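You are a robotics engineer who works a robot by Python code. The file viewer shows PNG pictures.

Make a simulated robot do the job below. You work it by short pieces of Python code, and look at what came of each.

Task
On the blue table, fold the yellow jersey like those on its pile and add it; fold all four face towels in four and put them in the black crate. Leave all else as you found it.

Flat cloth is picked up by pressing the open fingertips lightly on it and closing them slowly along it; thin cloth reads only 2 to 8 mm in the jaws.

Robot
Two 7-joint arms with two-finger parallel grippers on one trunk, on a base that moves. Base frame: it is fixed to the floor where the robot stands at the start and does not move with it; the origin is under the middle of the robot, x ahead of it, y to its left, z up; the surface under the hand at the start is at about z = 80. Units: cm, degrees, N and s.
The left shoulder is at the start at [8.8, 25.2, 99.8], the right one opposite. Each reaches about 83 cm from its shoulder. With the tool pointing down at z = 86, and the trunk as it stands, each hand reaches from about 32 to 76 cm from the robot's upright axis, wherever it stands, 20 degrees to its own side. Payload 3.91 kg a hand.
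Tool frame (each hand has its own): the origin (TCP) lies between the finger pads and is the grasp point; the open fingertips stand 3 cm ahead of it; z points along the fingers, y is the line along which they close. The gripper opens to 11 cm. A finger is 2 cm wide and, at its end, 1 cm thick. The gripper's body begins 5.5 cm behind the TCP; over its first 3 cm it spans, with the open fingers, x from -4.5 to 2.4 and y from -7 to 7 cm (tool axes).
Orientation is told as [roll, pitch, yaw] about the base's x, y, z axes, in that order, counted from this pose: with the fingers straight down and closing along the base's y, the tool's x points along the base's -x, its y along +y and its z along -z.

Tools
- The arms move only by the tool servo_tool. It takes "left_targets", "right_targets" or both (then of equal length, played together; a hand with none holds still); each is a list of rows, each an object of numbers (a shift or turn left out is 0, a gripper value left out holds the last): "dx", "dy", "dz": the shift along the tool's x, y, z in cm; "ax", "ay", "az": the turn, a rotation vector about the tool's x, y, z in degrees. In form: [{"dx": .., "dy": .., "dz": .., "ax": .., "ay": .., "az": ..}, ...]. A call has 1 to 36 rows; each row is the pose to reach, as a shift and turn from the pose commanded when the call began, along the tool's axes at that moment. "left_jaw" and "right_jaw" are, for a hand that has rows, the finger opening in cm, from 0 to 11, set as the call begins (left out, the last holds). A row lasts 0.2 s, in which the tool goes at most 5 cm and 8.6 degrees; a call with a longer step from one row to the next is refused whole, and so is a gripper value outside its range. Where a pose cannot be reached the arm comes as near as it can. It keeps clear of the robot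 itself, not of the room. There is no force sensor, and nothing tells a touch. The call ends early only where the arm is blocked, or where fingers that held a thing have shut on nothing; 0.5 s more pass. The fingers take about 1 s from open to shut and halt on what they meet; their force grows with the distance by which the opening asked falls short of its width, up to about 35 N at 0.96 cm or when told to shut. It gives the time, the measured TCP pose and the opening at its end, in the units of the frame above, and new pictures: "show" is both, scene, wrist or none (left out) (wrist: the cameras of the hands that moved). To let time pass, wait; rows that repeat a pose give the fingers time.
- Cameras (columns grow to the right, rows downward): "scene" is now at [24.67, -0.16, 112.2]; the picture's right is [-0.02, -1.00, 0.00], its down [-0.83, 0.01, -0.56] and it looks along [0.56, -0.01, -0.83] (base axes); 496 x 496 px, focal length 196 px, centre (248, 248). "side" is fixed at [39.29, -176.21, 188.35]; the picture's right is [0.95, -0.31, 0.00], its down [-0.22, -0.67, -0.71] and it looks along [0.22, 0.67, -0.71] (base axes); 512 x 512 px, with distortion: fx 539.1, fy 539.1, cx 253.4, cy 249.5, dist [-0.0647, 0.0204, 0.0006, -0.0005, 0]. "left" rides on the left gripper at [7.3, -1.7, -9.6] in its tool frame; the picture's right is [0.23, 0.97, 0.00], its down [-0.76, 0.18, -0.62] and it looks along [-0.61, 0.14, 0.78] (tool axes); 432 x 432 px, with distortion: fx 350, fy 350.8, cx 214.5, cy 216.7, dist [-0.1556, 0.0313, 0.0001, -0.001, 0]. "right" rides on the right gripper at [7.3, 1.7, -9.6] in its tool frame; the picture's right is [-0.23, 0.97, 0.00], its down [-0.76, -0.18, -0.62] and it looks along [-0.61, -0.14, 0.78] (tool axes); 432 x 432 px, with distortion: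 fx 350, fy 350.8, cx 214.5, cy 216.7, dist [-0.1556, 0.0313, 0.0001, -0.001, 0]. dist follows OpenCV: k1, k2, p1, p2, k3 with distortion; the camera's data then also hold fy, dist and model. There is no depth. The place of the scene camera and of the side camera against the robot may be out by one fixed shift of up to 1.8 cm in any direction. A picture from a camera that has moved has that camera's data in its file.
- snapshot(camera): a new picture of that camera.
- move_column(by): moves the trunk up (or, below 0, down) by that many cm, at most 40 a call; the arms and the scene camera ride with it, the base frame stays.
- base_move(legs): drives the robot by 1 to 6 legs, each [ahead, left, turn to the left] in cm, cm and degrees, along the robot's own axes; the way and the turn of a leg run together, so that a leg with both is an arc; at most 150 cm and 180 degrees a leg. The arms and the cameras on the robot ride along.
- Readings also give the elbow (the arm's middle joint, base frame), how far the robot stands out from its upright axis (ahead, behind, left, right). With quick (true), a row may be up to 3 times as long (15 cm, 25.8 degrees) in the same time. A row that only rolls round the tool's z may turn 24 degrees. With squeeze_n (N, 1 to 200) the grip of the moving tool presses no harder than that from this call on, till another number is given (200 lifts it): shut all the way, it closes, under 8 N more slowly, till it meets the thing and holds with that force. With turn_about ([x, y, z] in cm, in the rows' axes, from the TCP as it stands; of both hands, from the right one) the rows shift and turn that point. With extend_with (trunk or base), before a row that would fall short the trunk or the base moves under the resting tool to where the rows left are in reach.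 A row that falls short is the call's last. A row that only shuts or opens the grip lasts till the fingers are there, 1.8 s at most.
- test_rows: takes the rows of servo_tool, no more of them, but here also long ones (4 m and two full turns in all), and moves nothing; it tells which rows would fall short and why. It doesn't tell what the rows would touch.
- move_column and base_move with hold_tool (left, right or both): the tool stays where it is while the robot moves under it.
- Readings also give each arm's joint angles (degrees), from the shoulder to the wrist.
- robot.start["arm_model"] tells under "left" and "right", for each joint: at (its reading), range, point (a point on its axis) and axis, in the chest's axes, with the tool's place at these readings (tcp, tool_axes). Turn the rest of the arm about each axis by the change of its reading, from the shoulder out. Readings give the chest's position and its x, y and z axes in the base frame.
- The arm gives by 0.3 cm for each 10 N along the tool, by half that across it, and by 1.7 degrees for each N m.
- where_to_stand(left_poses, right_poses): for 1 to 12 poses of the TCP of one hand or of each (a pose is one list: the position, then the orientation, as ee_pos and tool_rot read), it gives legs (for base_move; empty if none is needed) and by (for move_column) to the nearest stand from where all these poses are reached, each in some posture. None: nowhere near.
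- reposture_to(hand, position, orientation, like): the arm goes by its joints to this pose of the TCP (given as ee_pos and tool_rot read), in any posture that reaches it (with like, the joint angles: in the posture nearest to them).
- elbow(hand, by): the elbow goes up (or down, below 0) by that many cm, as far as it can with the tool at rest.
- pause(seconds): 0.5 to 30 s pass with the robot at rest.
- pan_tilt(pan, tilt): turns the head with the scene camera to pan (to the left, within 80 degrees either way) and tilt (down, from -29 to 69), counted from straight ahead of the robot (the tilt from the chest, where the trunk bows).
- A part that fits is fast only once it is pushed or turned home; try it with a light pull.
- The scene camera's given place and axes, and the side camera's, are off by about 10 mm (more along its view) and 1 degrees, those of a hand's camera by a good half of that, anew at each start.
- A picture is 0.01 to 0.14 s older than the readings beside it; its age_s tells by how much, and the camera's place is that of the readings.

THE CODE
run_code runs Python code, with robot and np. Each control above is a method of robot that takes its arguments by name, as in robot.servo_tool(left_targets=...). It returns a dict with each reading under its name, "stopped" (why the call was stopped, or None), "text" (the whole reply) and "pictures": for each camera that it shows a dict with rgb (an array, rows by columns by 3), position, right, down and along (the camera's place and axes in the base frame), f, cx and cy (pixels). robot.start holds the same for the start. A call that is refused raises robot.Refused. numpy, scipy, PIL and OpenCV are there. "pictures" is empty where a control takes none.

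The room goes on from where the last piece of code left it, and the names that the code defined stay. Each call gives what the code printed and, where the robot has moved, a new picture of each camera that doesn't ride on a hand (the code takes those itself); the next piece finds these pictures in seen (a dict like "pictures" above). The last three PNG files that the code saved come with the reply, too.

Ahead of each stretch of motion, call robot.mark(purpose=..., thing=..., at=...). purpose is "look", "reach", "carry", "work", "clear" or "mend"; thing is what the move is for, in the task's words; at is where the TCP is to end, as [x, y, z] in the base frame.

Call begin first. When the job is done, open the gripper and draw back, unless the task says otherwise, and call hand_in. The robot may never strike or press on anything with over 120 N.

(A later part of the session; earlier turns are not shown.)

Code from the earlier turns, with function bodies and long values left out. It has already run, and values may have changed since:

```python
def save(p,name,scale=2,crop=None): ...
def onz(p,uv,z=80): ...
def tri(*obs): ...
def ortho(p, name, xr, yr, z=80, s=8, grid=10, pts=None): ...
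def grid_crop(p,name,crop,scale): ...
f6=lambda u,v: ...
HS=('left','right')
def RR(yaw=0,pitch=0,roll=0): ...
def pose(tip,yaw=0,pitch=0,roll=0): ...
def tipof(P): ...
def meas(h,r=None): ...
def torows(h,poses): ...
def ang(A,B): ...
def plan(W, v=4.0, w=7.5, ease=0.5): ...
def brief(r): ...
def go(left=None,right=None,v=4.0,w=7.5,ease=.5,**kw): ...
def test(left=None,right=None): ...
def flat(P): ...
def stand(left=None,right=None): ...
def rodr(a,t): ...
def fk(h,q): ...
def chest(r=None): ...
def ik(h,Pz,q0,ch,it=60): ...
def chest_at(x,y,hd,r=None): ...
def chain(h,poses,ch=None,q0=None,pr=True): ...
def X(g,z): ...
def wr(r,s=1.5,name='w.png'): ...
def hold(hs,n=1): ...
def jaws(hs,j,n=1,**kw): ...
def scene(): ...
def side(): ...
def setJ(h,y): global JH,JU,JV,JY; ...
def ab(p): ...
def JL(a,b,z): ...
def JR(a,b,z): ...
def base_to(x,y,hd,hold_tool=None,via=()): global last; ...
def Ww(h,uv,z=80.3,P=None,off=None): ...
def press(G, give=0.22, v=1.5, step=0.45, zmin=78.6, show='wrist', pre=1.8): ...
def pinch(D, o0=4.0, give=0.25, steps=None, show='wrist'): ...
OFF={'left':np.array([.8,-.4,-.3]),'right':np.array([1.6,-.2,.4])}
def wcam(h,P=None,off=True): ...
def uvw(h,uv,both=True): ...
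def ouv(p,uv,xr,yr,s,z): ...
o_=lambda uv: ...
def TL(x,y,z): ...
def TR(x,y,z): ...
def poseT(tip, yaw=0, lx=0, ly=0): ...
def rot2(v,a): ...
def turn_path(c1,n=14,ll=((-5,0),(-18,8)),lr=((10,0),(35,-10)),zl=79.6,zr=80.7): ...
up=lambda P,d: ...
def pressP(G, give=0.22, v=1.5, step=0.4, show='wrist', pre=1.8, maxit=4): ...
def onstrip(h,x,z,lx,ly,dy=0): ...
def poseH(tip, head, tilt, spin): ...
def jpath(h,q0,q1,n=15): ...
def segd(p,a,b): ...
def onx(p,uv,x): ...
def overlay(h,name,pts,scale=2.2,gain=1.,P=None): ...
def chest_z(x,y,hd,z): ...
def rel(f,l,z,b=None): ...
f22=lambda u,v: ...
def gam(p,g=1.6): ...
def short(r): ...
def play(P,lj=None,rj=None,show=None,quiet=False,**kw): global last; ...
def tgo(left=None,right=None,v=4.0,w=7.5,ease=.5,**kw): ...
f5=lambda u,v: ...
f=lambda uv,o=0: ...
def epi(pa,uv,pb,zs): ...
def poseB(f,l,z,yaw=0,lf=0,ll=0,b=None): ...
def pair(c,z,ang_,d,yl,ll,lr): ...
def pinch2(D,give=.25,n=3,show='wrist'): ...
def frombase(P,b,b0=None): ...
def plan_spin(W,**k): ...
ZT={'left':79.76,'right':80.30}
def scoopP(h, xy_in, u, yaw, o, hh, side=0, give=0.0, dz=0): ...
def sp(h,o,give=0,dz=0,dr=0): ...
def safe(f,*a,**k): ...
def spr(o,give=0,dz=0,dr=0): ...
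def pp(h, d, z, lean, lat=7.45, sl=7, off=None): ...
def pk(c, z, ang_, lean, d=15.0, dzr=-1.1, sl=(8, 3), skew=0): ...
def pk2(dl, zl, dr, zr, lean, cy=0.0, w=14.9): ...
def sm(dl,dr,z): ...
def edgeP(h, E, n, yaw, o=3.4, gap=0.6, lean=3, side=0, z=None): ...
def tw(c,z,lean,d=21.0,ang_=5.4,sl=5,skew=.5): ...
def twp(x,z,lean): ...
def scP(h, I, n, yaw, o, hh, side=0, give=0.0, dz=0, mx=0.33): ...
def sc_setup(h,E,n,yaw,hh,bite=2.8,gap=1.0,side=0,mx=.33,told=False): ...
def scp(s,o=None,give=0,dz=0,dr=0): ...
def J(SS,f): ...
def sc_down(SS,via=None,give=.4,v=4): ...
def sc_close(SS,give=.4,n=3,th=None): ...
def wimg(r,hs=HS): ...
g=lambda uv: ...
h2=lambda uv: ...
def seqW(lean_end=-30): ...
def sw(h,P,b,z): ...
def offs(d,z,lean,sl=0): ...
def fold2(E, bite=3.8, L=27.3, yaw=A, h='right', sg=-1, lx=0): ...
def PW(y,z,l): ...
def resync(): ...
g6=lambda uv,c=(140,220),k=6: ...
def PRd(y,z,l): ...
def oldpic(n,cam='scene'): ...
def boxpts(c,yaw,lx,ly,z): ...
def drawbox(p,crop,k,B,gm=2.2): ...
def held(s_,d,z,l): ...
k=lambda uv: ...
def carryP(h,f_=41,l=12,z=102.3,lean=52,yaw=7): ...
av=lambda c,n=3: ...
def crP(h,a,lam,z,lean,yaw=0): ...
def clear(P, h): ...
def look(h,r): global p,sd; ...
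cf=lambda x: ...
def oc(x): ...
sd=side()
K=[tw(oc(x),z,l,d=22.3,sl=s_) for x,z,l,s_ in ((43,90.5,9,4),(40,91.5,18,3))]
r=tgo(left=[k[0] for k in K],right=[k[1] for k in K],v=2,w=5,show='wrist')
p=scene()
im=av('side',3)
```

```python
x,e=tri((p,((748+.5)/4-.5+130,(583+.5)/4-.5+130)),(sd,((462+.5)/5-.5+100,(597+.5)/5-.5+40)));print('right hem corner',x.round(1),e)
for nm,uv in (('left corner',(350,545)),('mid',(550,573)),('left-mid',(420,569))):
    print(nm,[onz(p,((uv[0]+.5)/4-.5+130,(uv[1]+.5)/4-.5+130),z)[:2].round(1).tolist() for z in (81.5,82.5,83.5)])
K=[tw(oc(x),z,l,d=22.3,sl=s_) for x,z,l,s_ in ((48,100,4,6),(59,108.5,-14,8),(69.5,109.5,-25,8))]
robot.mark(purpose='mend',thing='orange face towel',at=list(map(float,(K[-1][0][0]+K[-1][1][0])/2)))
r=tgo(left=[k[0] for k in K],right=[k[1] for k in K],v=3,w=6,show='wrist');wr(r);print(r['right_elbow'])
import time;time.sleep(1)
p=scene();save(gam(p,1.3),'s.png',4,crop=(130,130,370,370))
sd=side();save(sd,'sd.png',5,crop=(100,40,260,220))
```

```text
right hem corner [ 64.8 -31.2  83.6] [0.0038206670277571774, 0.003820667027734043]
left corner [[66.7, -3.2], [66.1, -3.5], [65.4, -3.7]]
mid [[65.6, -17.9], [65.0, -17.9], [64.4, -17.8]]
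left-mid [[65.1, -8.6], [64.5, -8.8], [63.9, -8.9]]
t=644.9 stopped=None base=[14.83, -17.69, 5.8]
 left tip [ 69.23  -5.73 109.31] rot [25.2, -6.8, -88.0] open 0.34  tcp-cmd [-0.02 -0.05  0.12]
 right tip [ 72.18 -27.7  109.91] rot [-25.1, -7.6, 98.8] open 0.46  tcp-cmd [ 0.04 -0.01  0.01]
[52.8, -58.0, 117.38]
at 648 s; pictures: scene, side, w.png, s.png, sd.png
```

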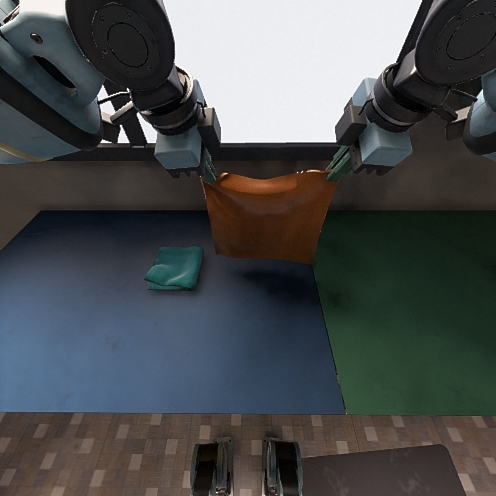

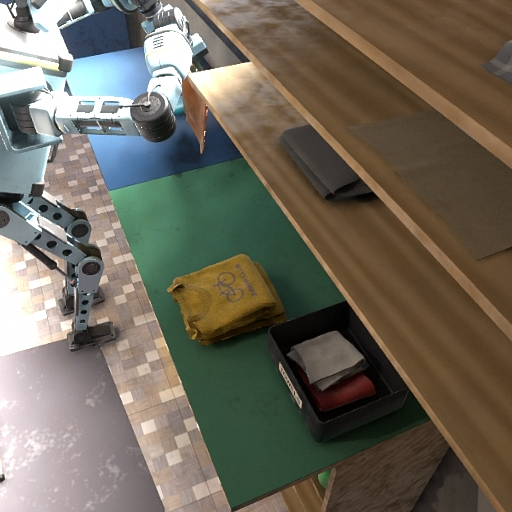

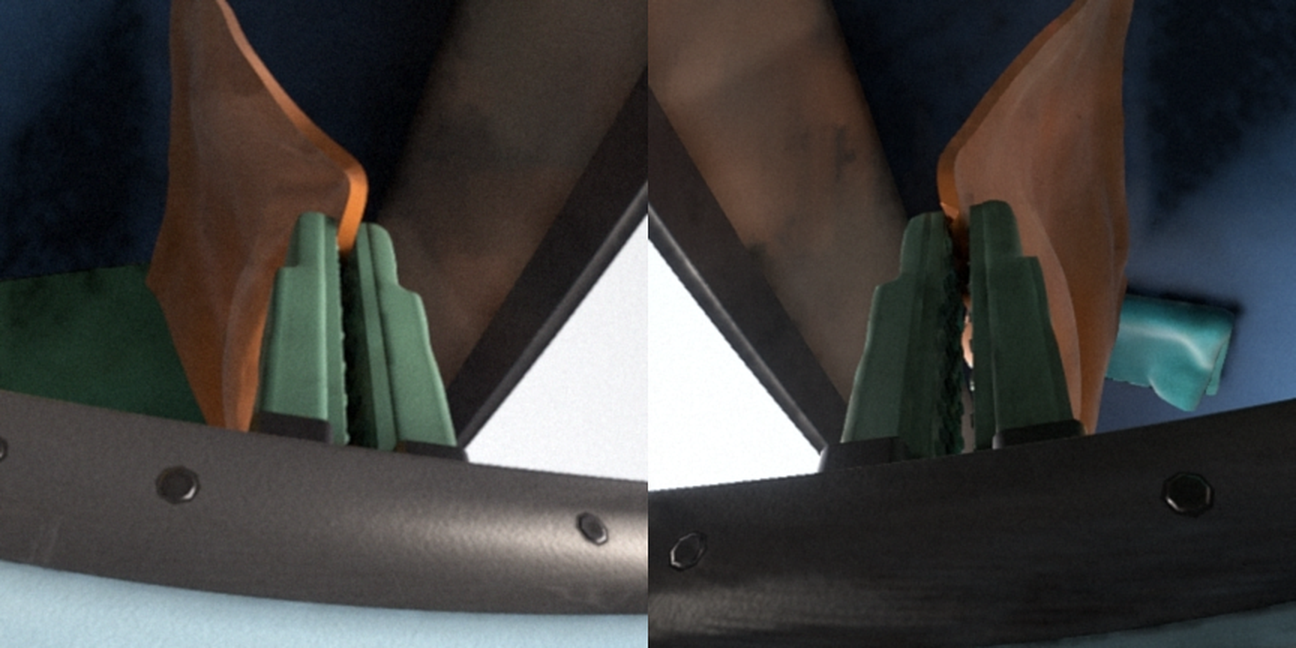

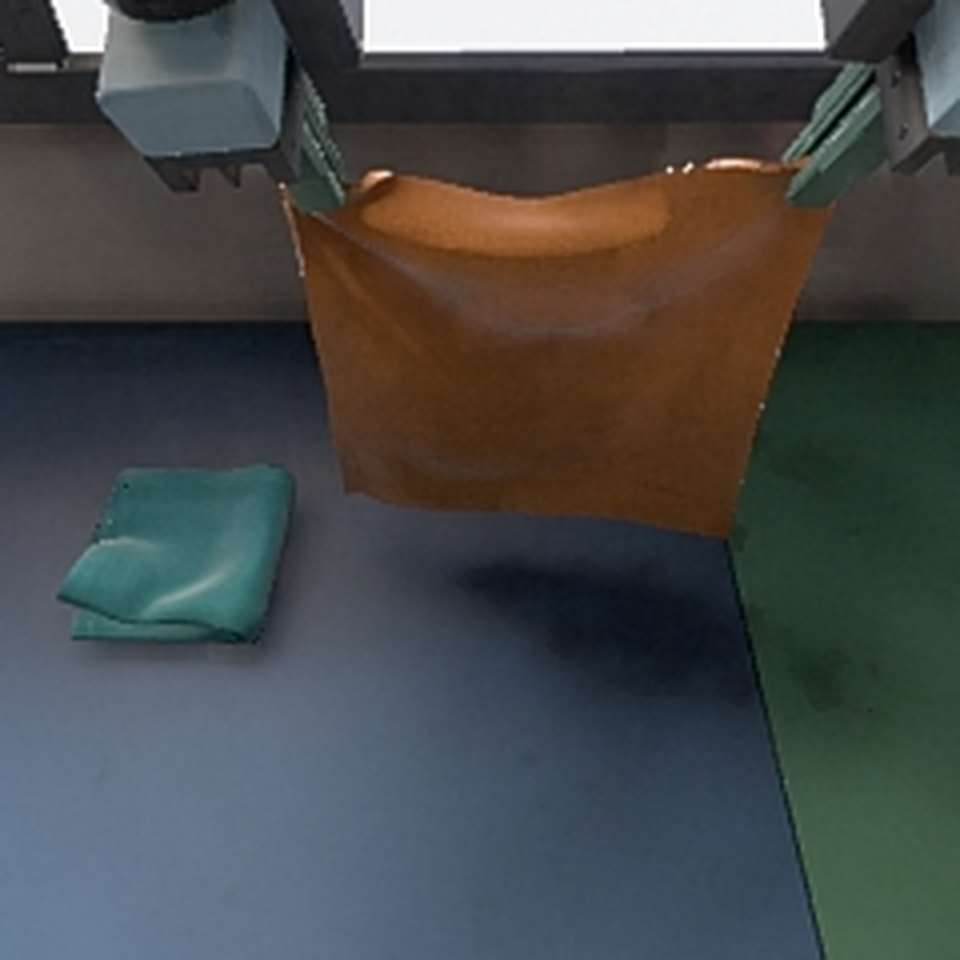

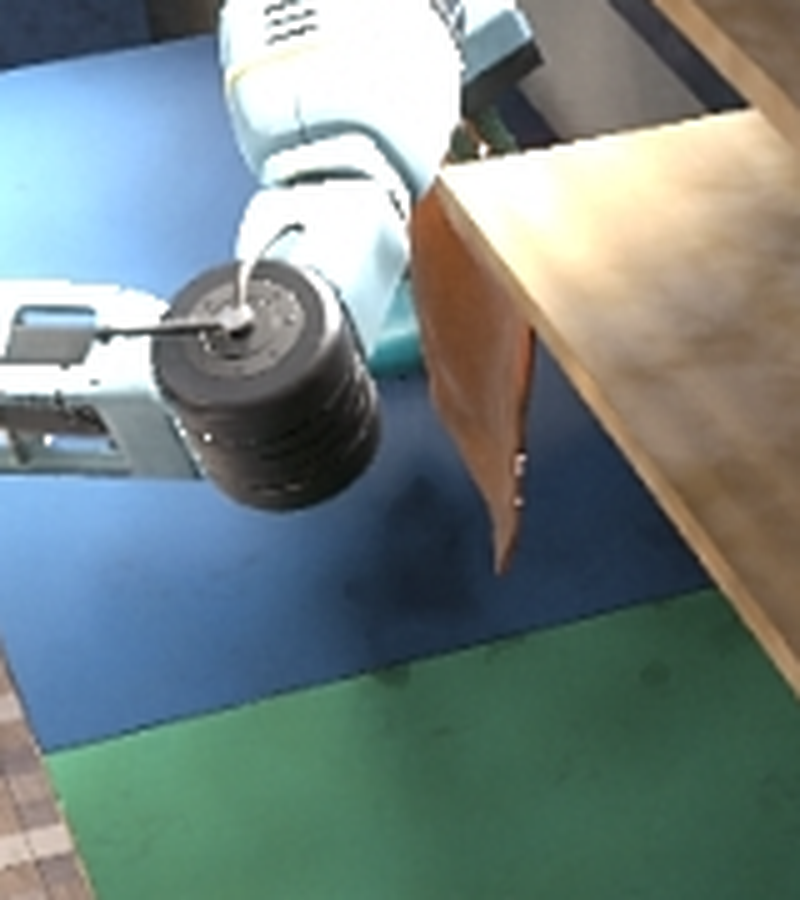

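```python
PW_={h:robot.snapshot(camera=h)['pictures'][h] for h in HS};ql=wcam('left',PW_);qr=wcam('right',PW_)
p=scene();sd=side()
g4=lambda uv:((uv[0]+.5)/4-.5+130,(uv[1]+.5)/4-.5+130)
print('R',tri((p,g4((729,540))),(sd,((500+.5)/5-.5+100,(575+.5)/5-.5+40))),tri((p,g4((729,540))),(ql,f((147,283)))))
print('L',tri((p,g4((346,492))),(qr,f((1128,255),648))))
print([tipof(meas(h))-OFF[h] for h in HS])
save(gam(np.hstack([PW_[h]['rgb'] for h in HS]),1.7),'w.png',1.5);save(gam(p,1.5),'s.png',4,crop=(130,130,370,370))
```

```text
R (array([ 67.7525618 , -30.16742792,  84.05135701]), [0.1100707842606099, 0.1100707842605873]) (array([ 70.00909821, -31.25708144,  82.12230758]), [0.7325718082959639, 0.732571808295956])
L (array([70.27655306, -2.72441851, 82.09193743]), [0.789825778647382, 0.7898257786473681])
[array([ 68.42777664,  -5.3266311 , 109.61461384]), array([ 70.58264964, -27.50023827, 109.5071584 ])]
at 650 s; pictures: w.png, s.png
```

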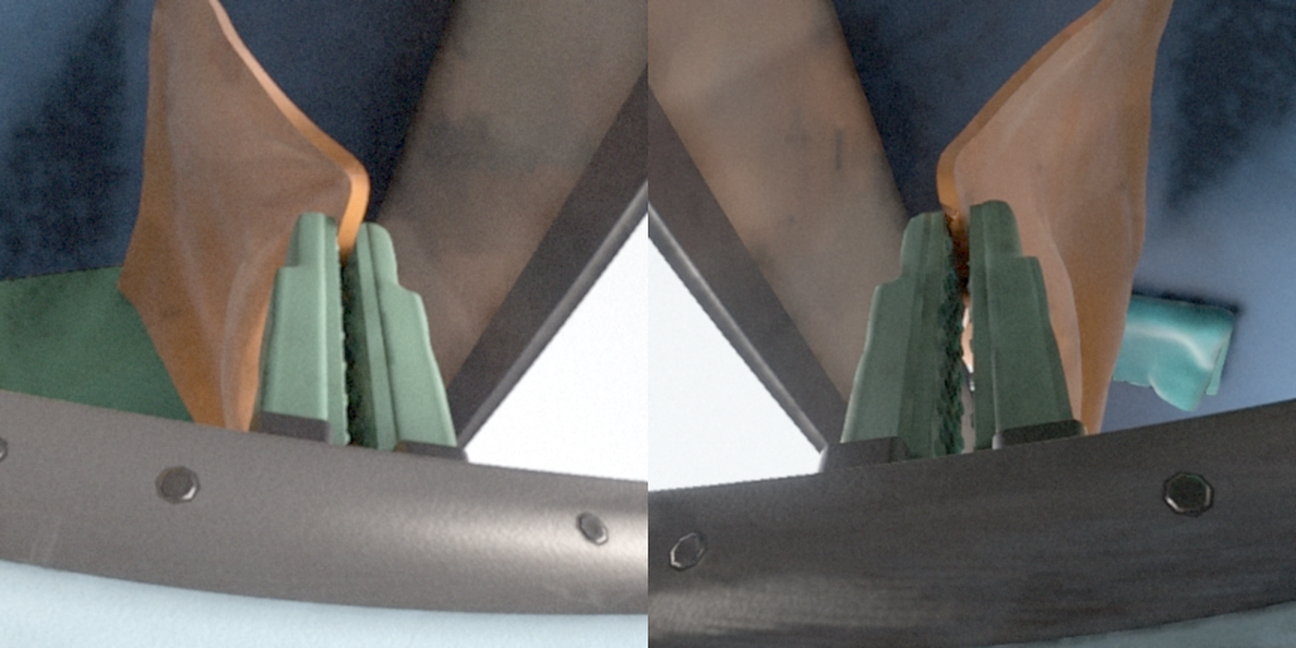

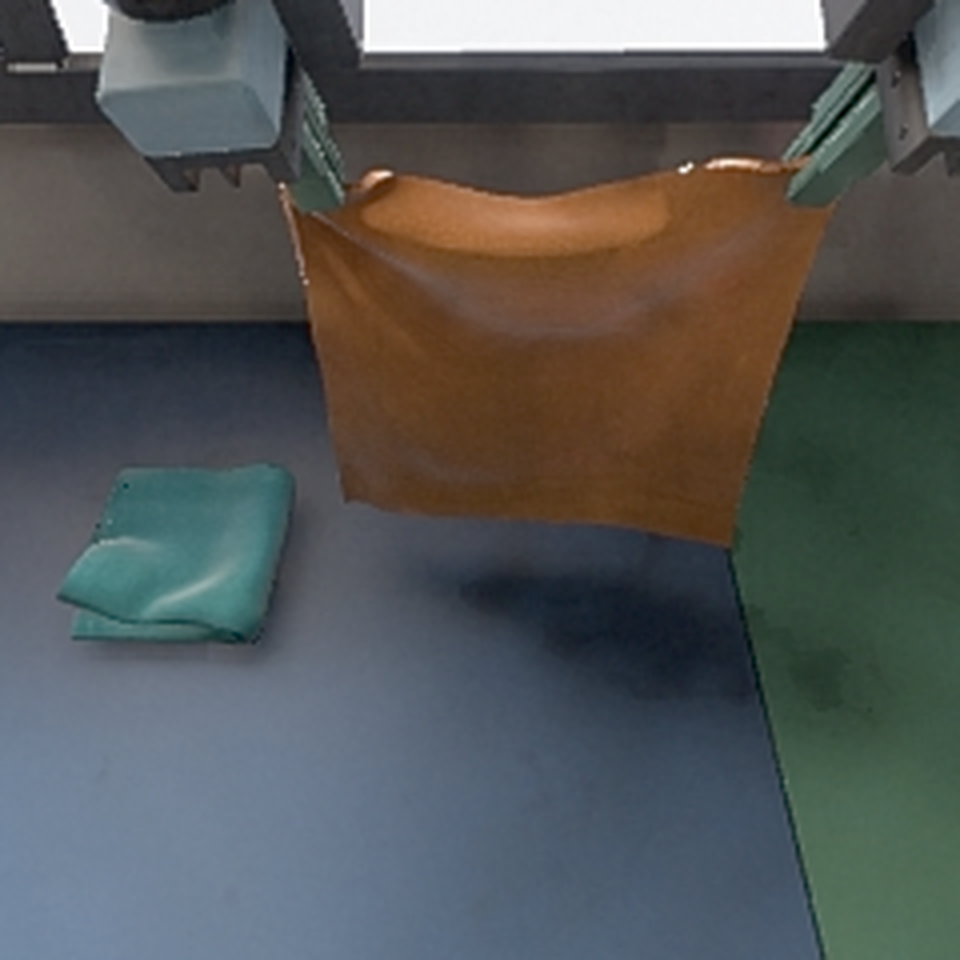

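```python
K=[tw(oc(x),z,l,d=22.6,sl=s_) for x,z,l,s_ in ((68.8,105.7,-23,8),(64,104.7,-14,7),(58.5,102.8,-8,7))]
robot.mark(purpose='work',thing='orange face towel',at=[47,-18.5,92])
r=tgo(left=[k[0] for k in K],right=[k[1] for k in K],v=2.6,w=6,ease=.3,show='wrist');wr(r)
p=scene();save(gam(p,1.5),'s.png',4,crop=(130,150,370,390))
sd=side();save(sd,'sd.png',7,crop=(120,70,240,190))
```

```text
t=651.9 stopped=None base=[14.83, -17.69, 5.8]
 left tip [ 58.23  -6.62 102.65] rot [8.3, -6.8, -85.5] open 0.34  tcp-cmd [-0.02 -0.03  0.15]
 right tip [ 61.22 -28.85 103.26] rot [-8.1, -7.1, 96.4] open 0.46  tcp-cmd [0.05 0.03 0.06]
at 652 s; pictures: scene, side, w.png, s.png, sd.png
```

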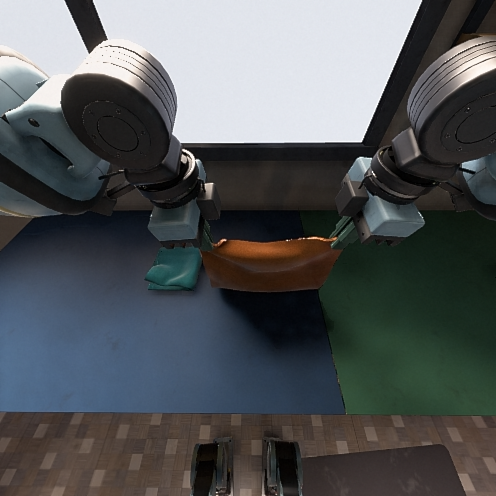

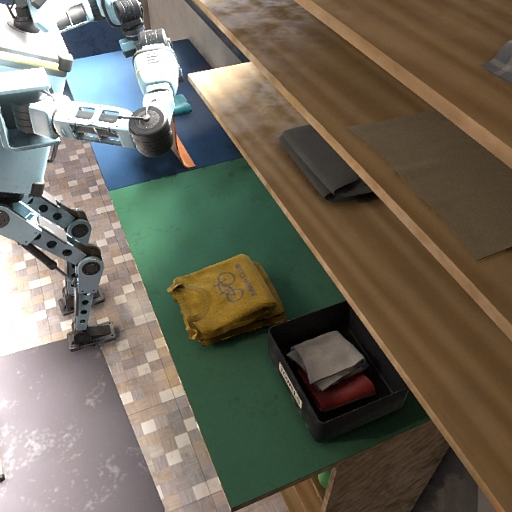

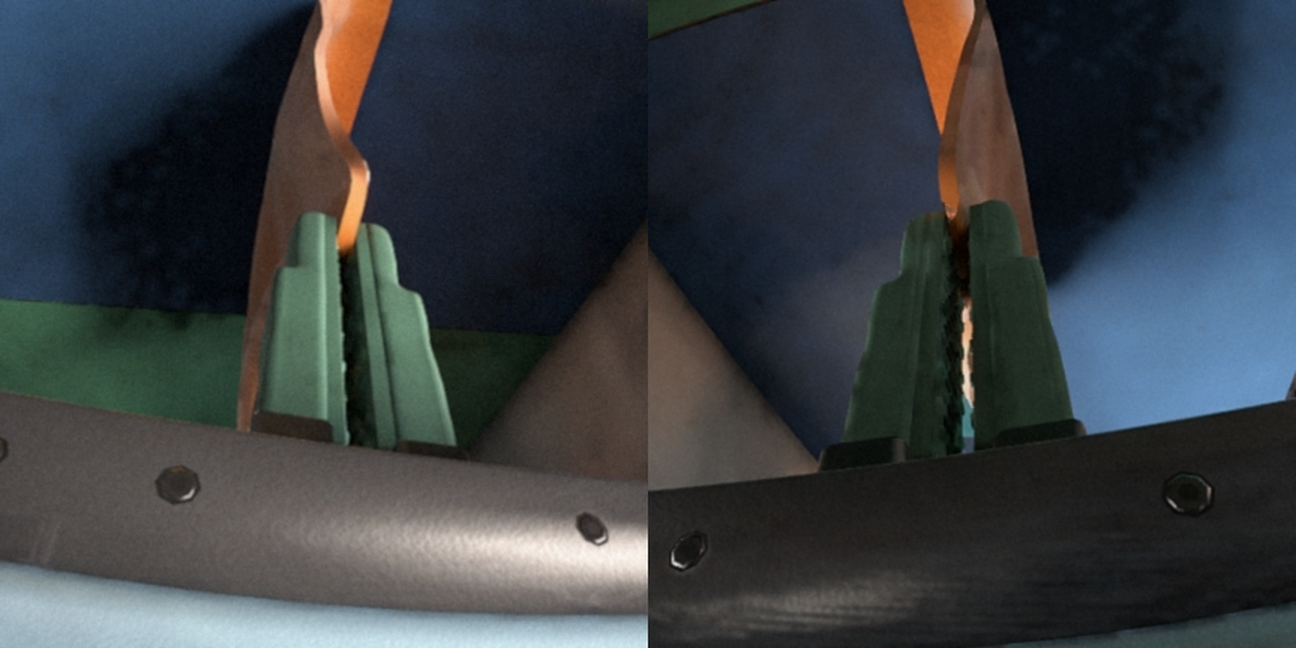

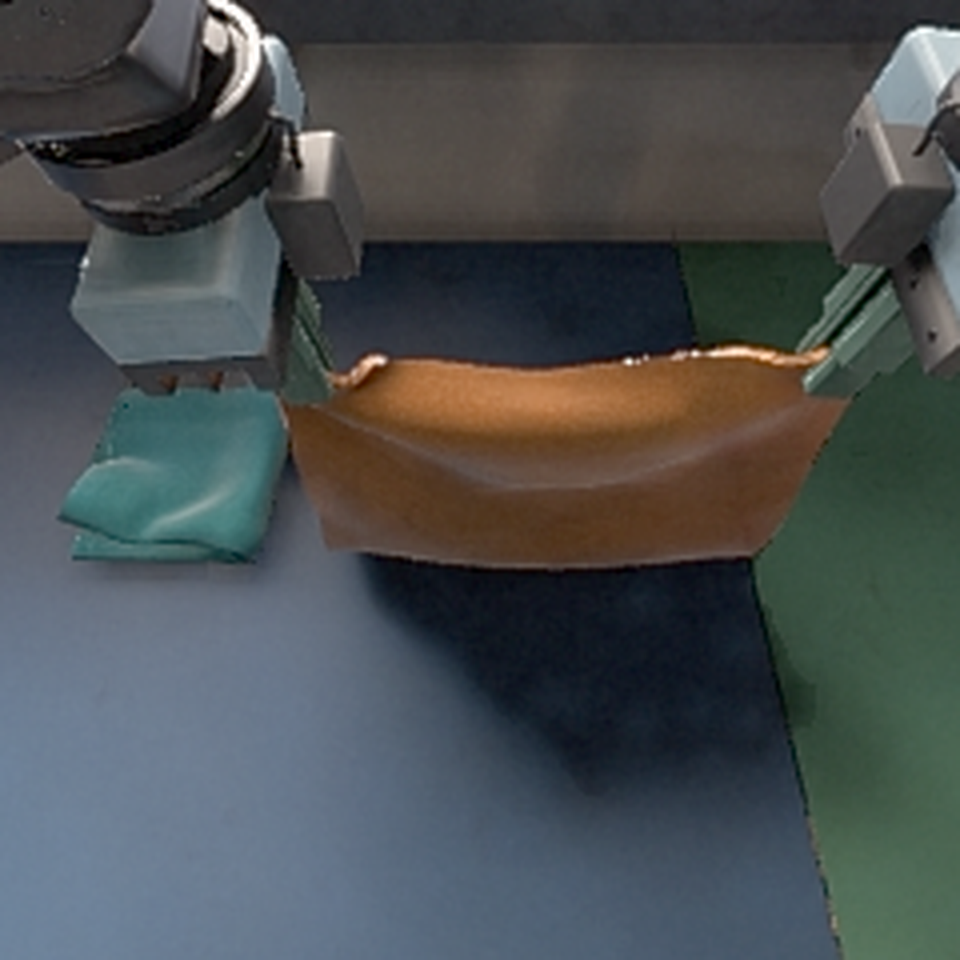

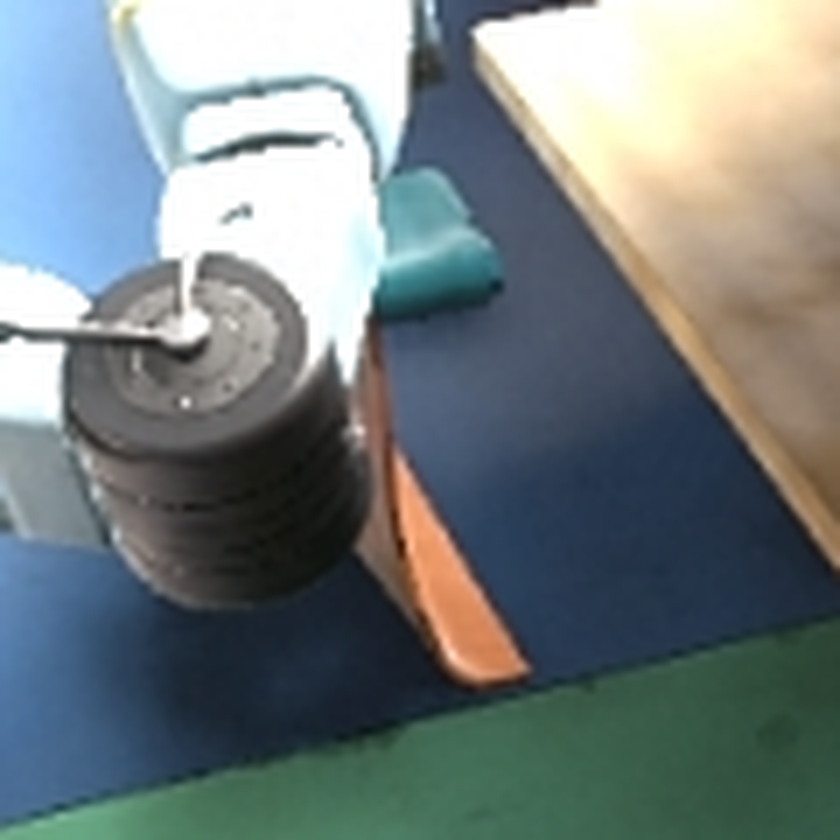

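```python
K=[tw(oc(x),z,l,d=22.6,sl=s_) for x,z,l,s_ in ((52,96.3,-3,6),(45.5,89,4,5))]
r=tgo(left=[k[0] for k in K],right=[k[1] for k in K],v=2.8,w=6,show='wrist');wr(r)
p=scene();save(gam(p,1.3),'s.png',4,crop=(150,190,390,430))
ortho(dict(p,rgb=gam(p,1.2)),'o.png',(42,76),(-38,4),80.2,22,2)
```

```text
t=654.2 stopped=None base=[14.83, -17.68, 5.8]
 left tip [45.26 -7.85 88.83] rot [-3.8, -4.9, -84.0] open 0.34  tcp-cmd [ 0.01 -0.03  0.13]
 right tip [ 48.17 -30.05  89.48] rot [4.0, -5.4, 94.9] open 0.46  tcp-cmd [0.   0.05 0.08]
at 654 s; pictures: scene, side, w.png, s.png, o.png
```

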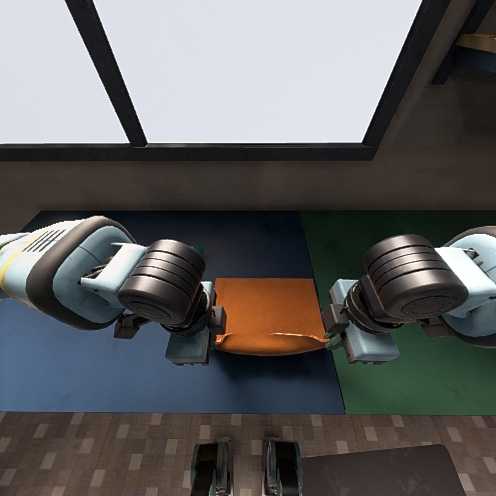

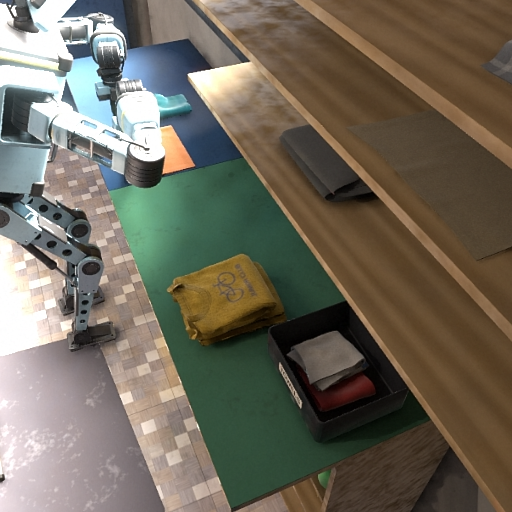

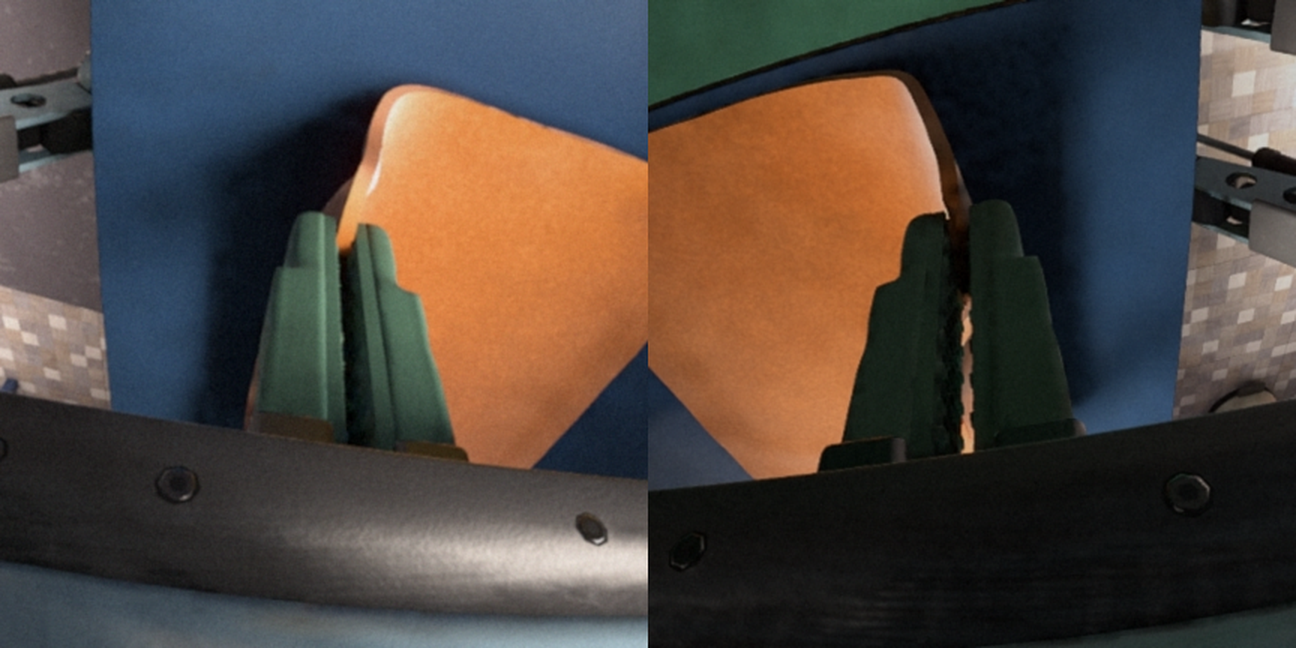

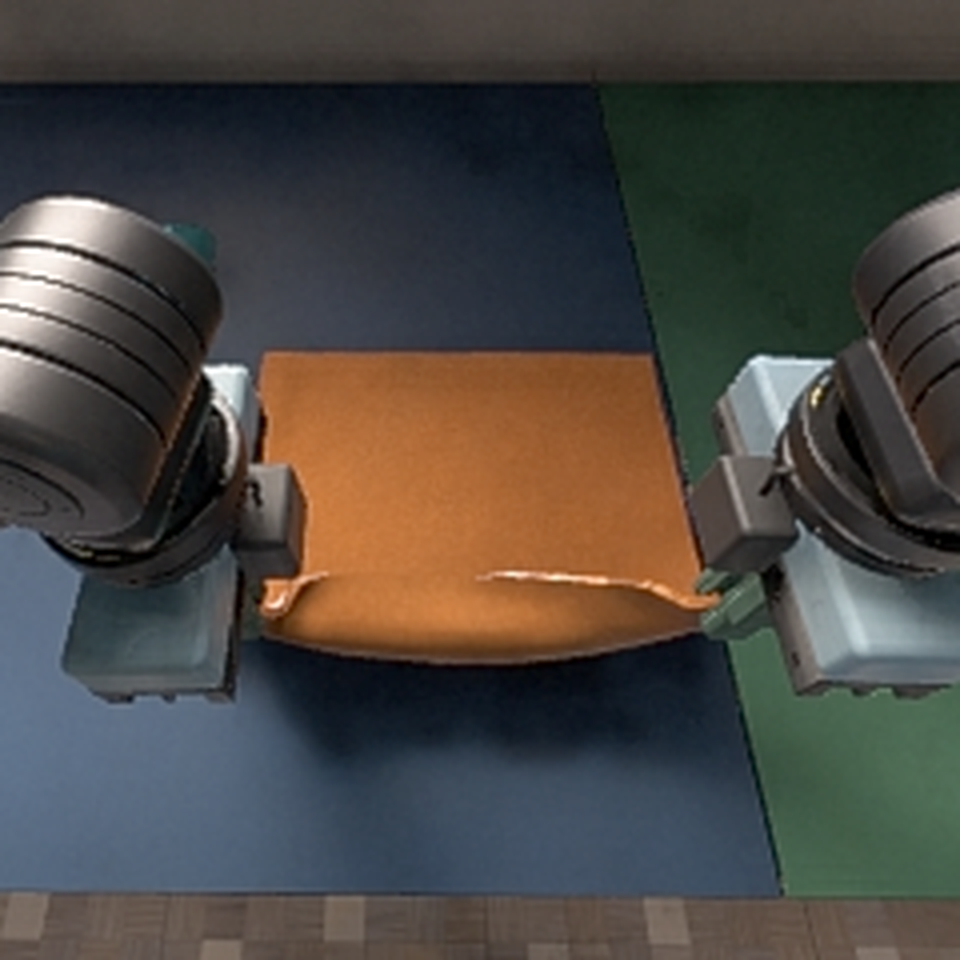

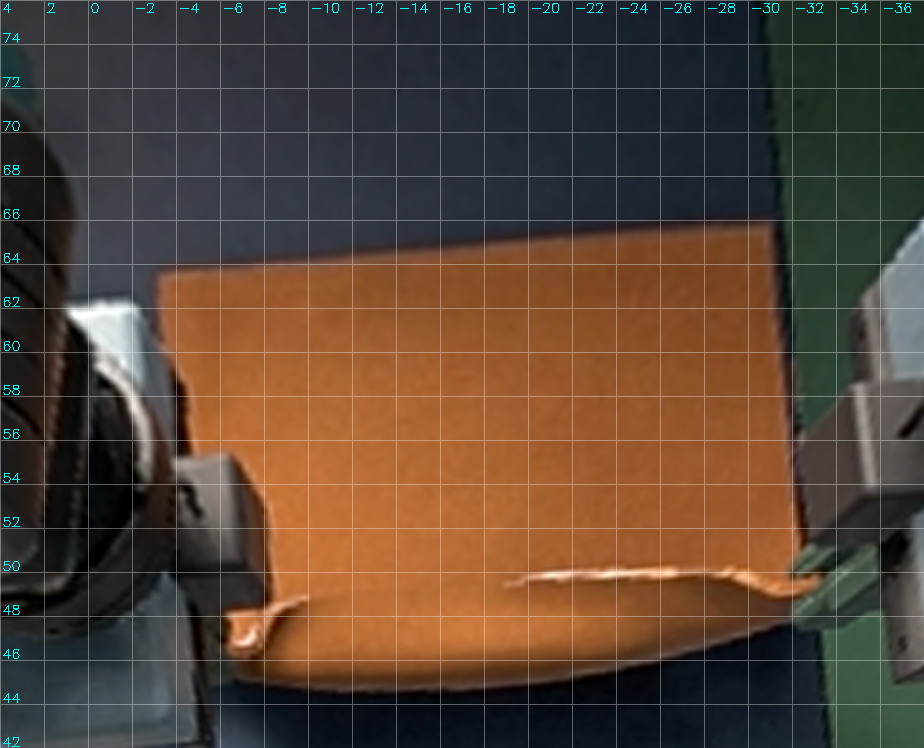

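```python
def to(x,z,l,sl=4): return tw((x,-17.3+(x-62.7)*np.tan(np.radians(5.0))),z,l,d=22.7,ang_=5.0,sl=sl)
K=[to(49,89.7,10),to(53.5,89.3,17),to(59,86.4,25),to(62.7,82.2,31,3)]
robot.mark(purpose='work',thing='orange face towel',at=list(map(float,(K[-1][0][0]+K[-1][1][0])/2)))
r=tgo(left=[k[0] for k in K],right=[k[1] for k in K],v=3,w=6,show='wrist');wr(r)
p=scene();save(gam(p,1.3),'s.png',5,crop=(180,210,370,370))
```

```text
t=656.5 stopped=None base=[14.83, -17.69, 5.8]
 left tip [62.49 -6.34 82.06] rot [-30.7, -2.4, -83.1] open 0.34  tcp-cmd [-0.03  0.05  0.17]
 right tip [ 65.3  -28.73  82.67] rot [31.3, -2.6, 93.2] open 0.46  tcp-cmd [0.02 0.07 0.06]
at 657 s; pictures: scene, side, w.png, s.png
```

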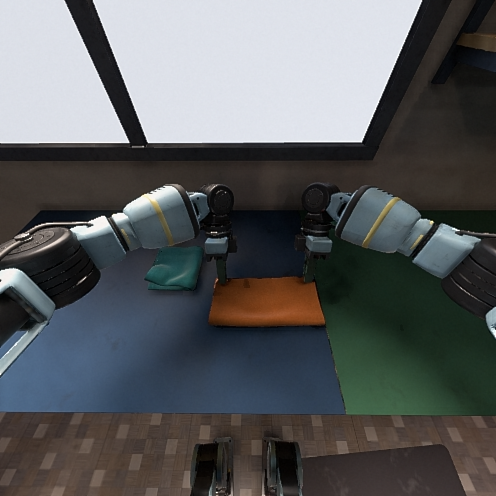

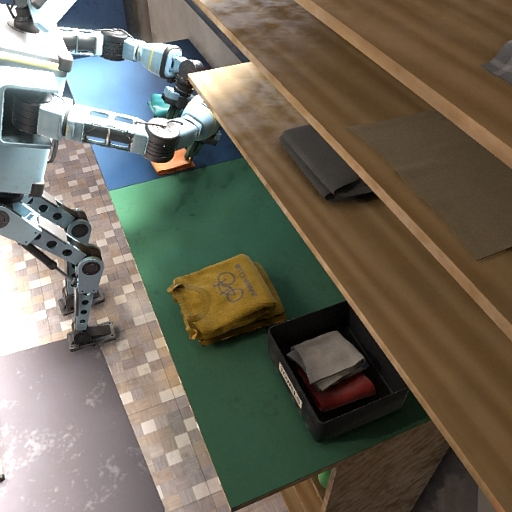

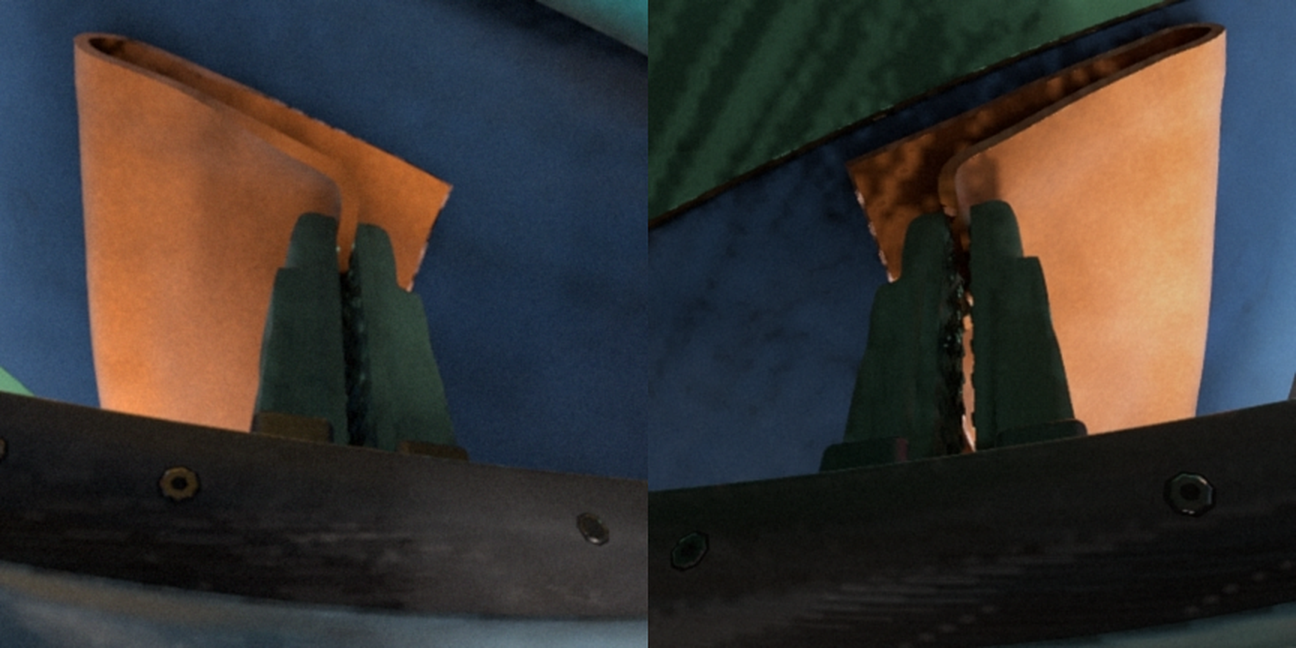

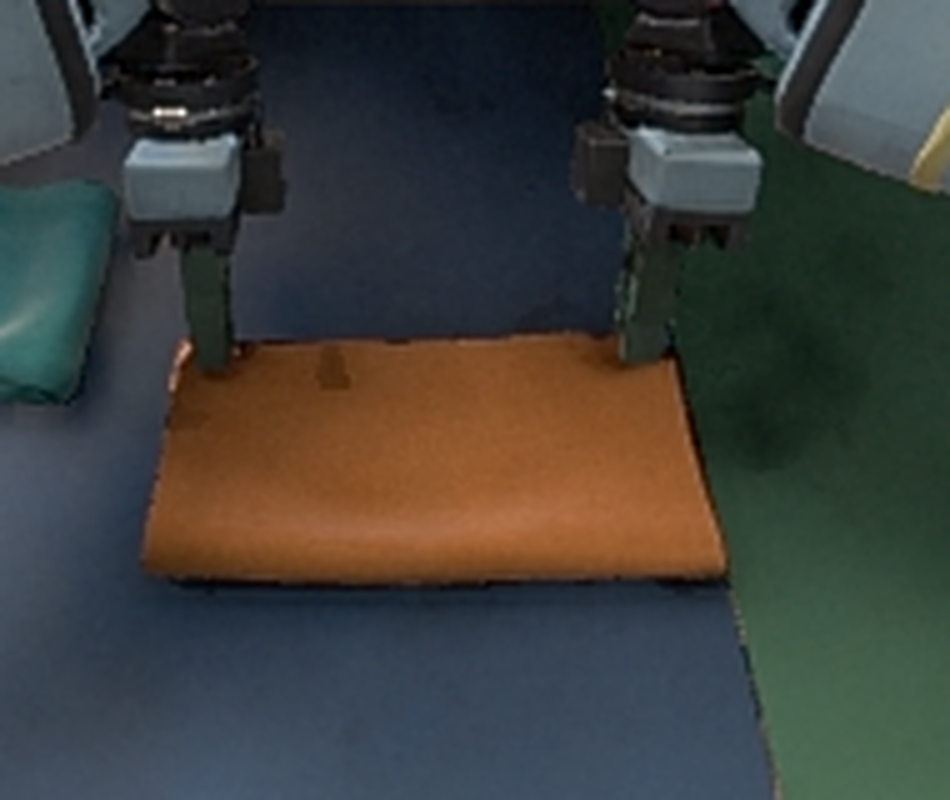

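```python
robot.mark(purpose='clear',thing='orange face towel',at=[60,-12,94])
r=safe(jaws,HS,2.2,quiet=True)
S=[to(66.2,82.2,23,3),to(67.2,85,12,3)]
WL=[s_[0] for s_ in S]+[poseT((61,5,92),-55,0,6)]
WR=[s_[1] for s_ in S]+[poseT((64,-27,91),65,0,-4)]
r=tgo(left=WL,right=WR,v=3.2,show='wrist');wr(r)
p=scene();save(gam(p,1.3),'s.png',5,crop=(180,210,370,370))
ortho(dict(p,rgb=gam(p,1.2)),'o.png',(45,71),(-37,3),80.5,24,2)
```

```text
t=659.3 stopped=None base=[14.83, -17.68, 5.8]
 left tip [60.96  5.04 92.17] rot [-3.0, -5.0, -54.8] open 2.23  tcp-cmd [-0.06  0.03  0.17]
 right tip [ 64.   -26.96  91.06] rot [1.7, -3.8, 64.8] open 2.16  tcp-cmd [0.   0.03 0.06]
at 659 s; pictures: scene, side, w.png, s.png, o.png
```

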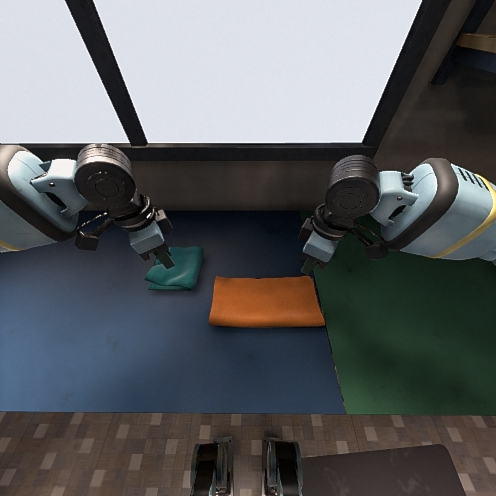

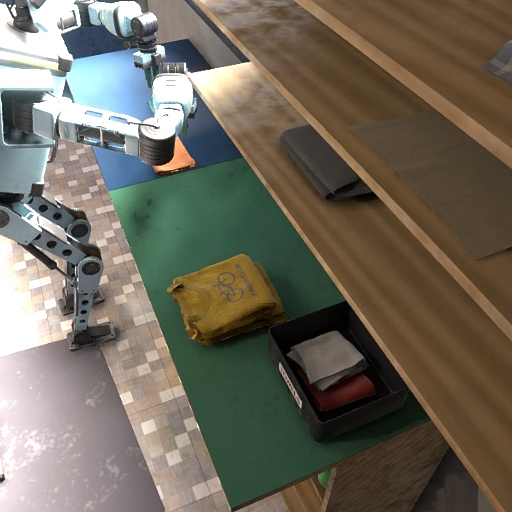

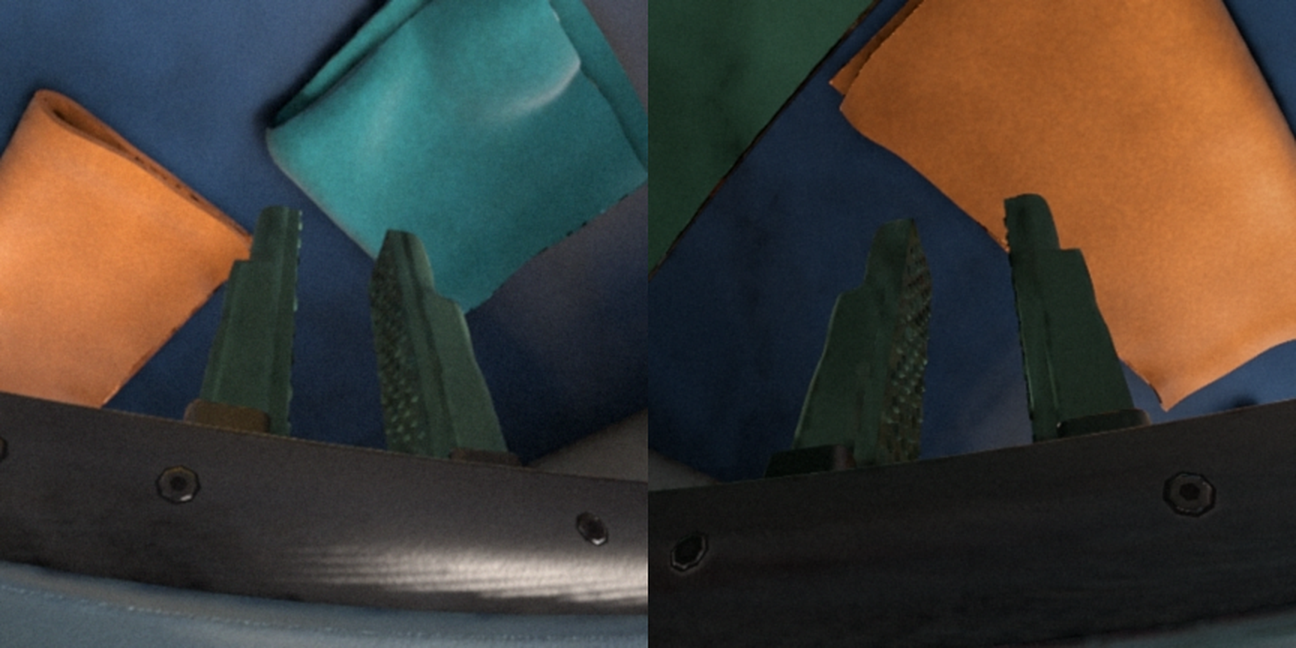

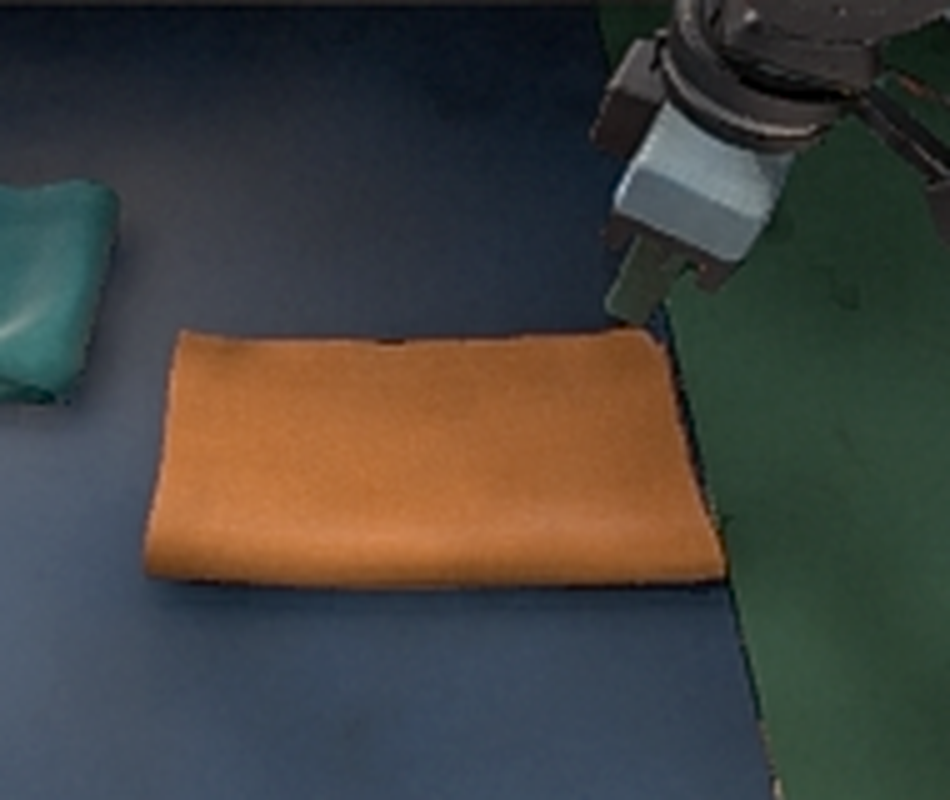

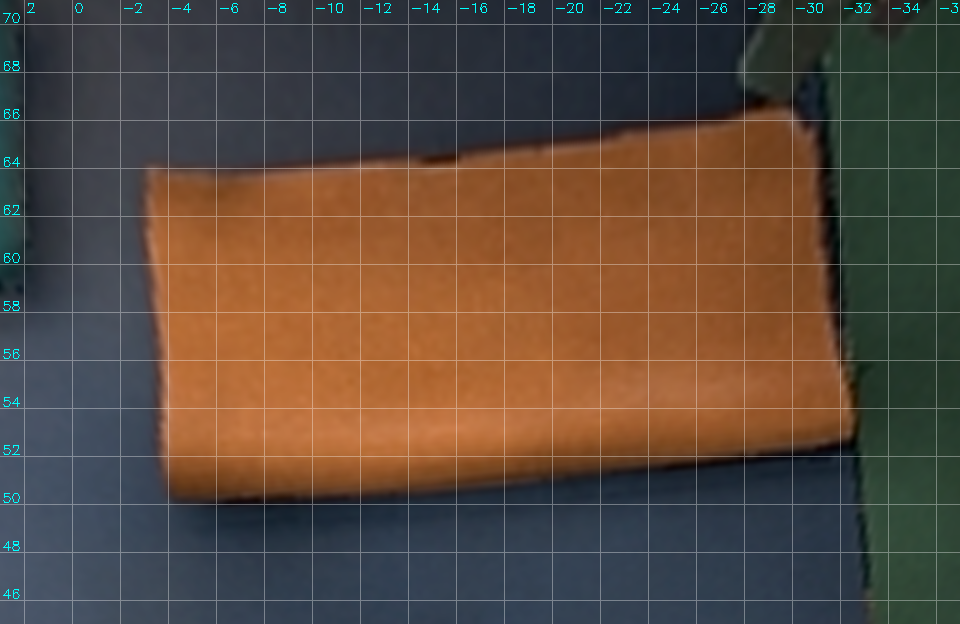

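```python
AO=4.8;wo=rot2([0,1],AO)
s=sc_setup('right',(56.7,-3.6),-wo,AO,.62,bite=3.4,gap=1.0)
WR=[poseT((61,-14,89.5),AO+25,0,2),scp(s,dz=4),scp(s,dz=2.2)]
WL=[poseT((56,15,94),AO-35,0,9),poseT((52.5,20,95),AO-15,0,11),poseT((52,20.5,95),AO-12,0,11)]
print(test(right=WR+[scp(s,o=.62,give=.4)],left=WL+WL[-1:]))
robot.mark(purpose='reach',thing='orange face towel',at=list(map(float,scp(s)[0])))
r=tgo(left=WL,right=WR,v=4,w=8,rj=s['o'],lj=5.0,show='wrist')
q=wcam('right',r['pictures'],off=False)
ortho(dict(q,rgb=gam(q,1.2)),'o.png',(50,67),(-11,3),ZT['right']+.5,45,1,pts=[s['I'],s['I']+wo*4.4])
save(gam(r['pictures']['right'],1.3),'w.png',1.5)
```

```text
every row is in reach
t=661.8 stopped=None base=[14.83, -17.69, 5.8]
 left tip [51.94 20.46 95.21] rot [-10.8, -1.3, -7.1] open 5.04  tcp-cmd [-0.06 -0.04  0.22]
 right tip [58.43 -4.93 83.11] rot [-6.5, 0.2, 4.6] open 4.37  tcp-cmd [0.04 0.08 0.16]
at 662 s; pictures: scene, side, o.png, w.png
```

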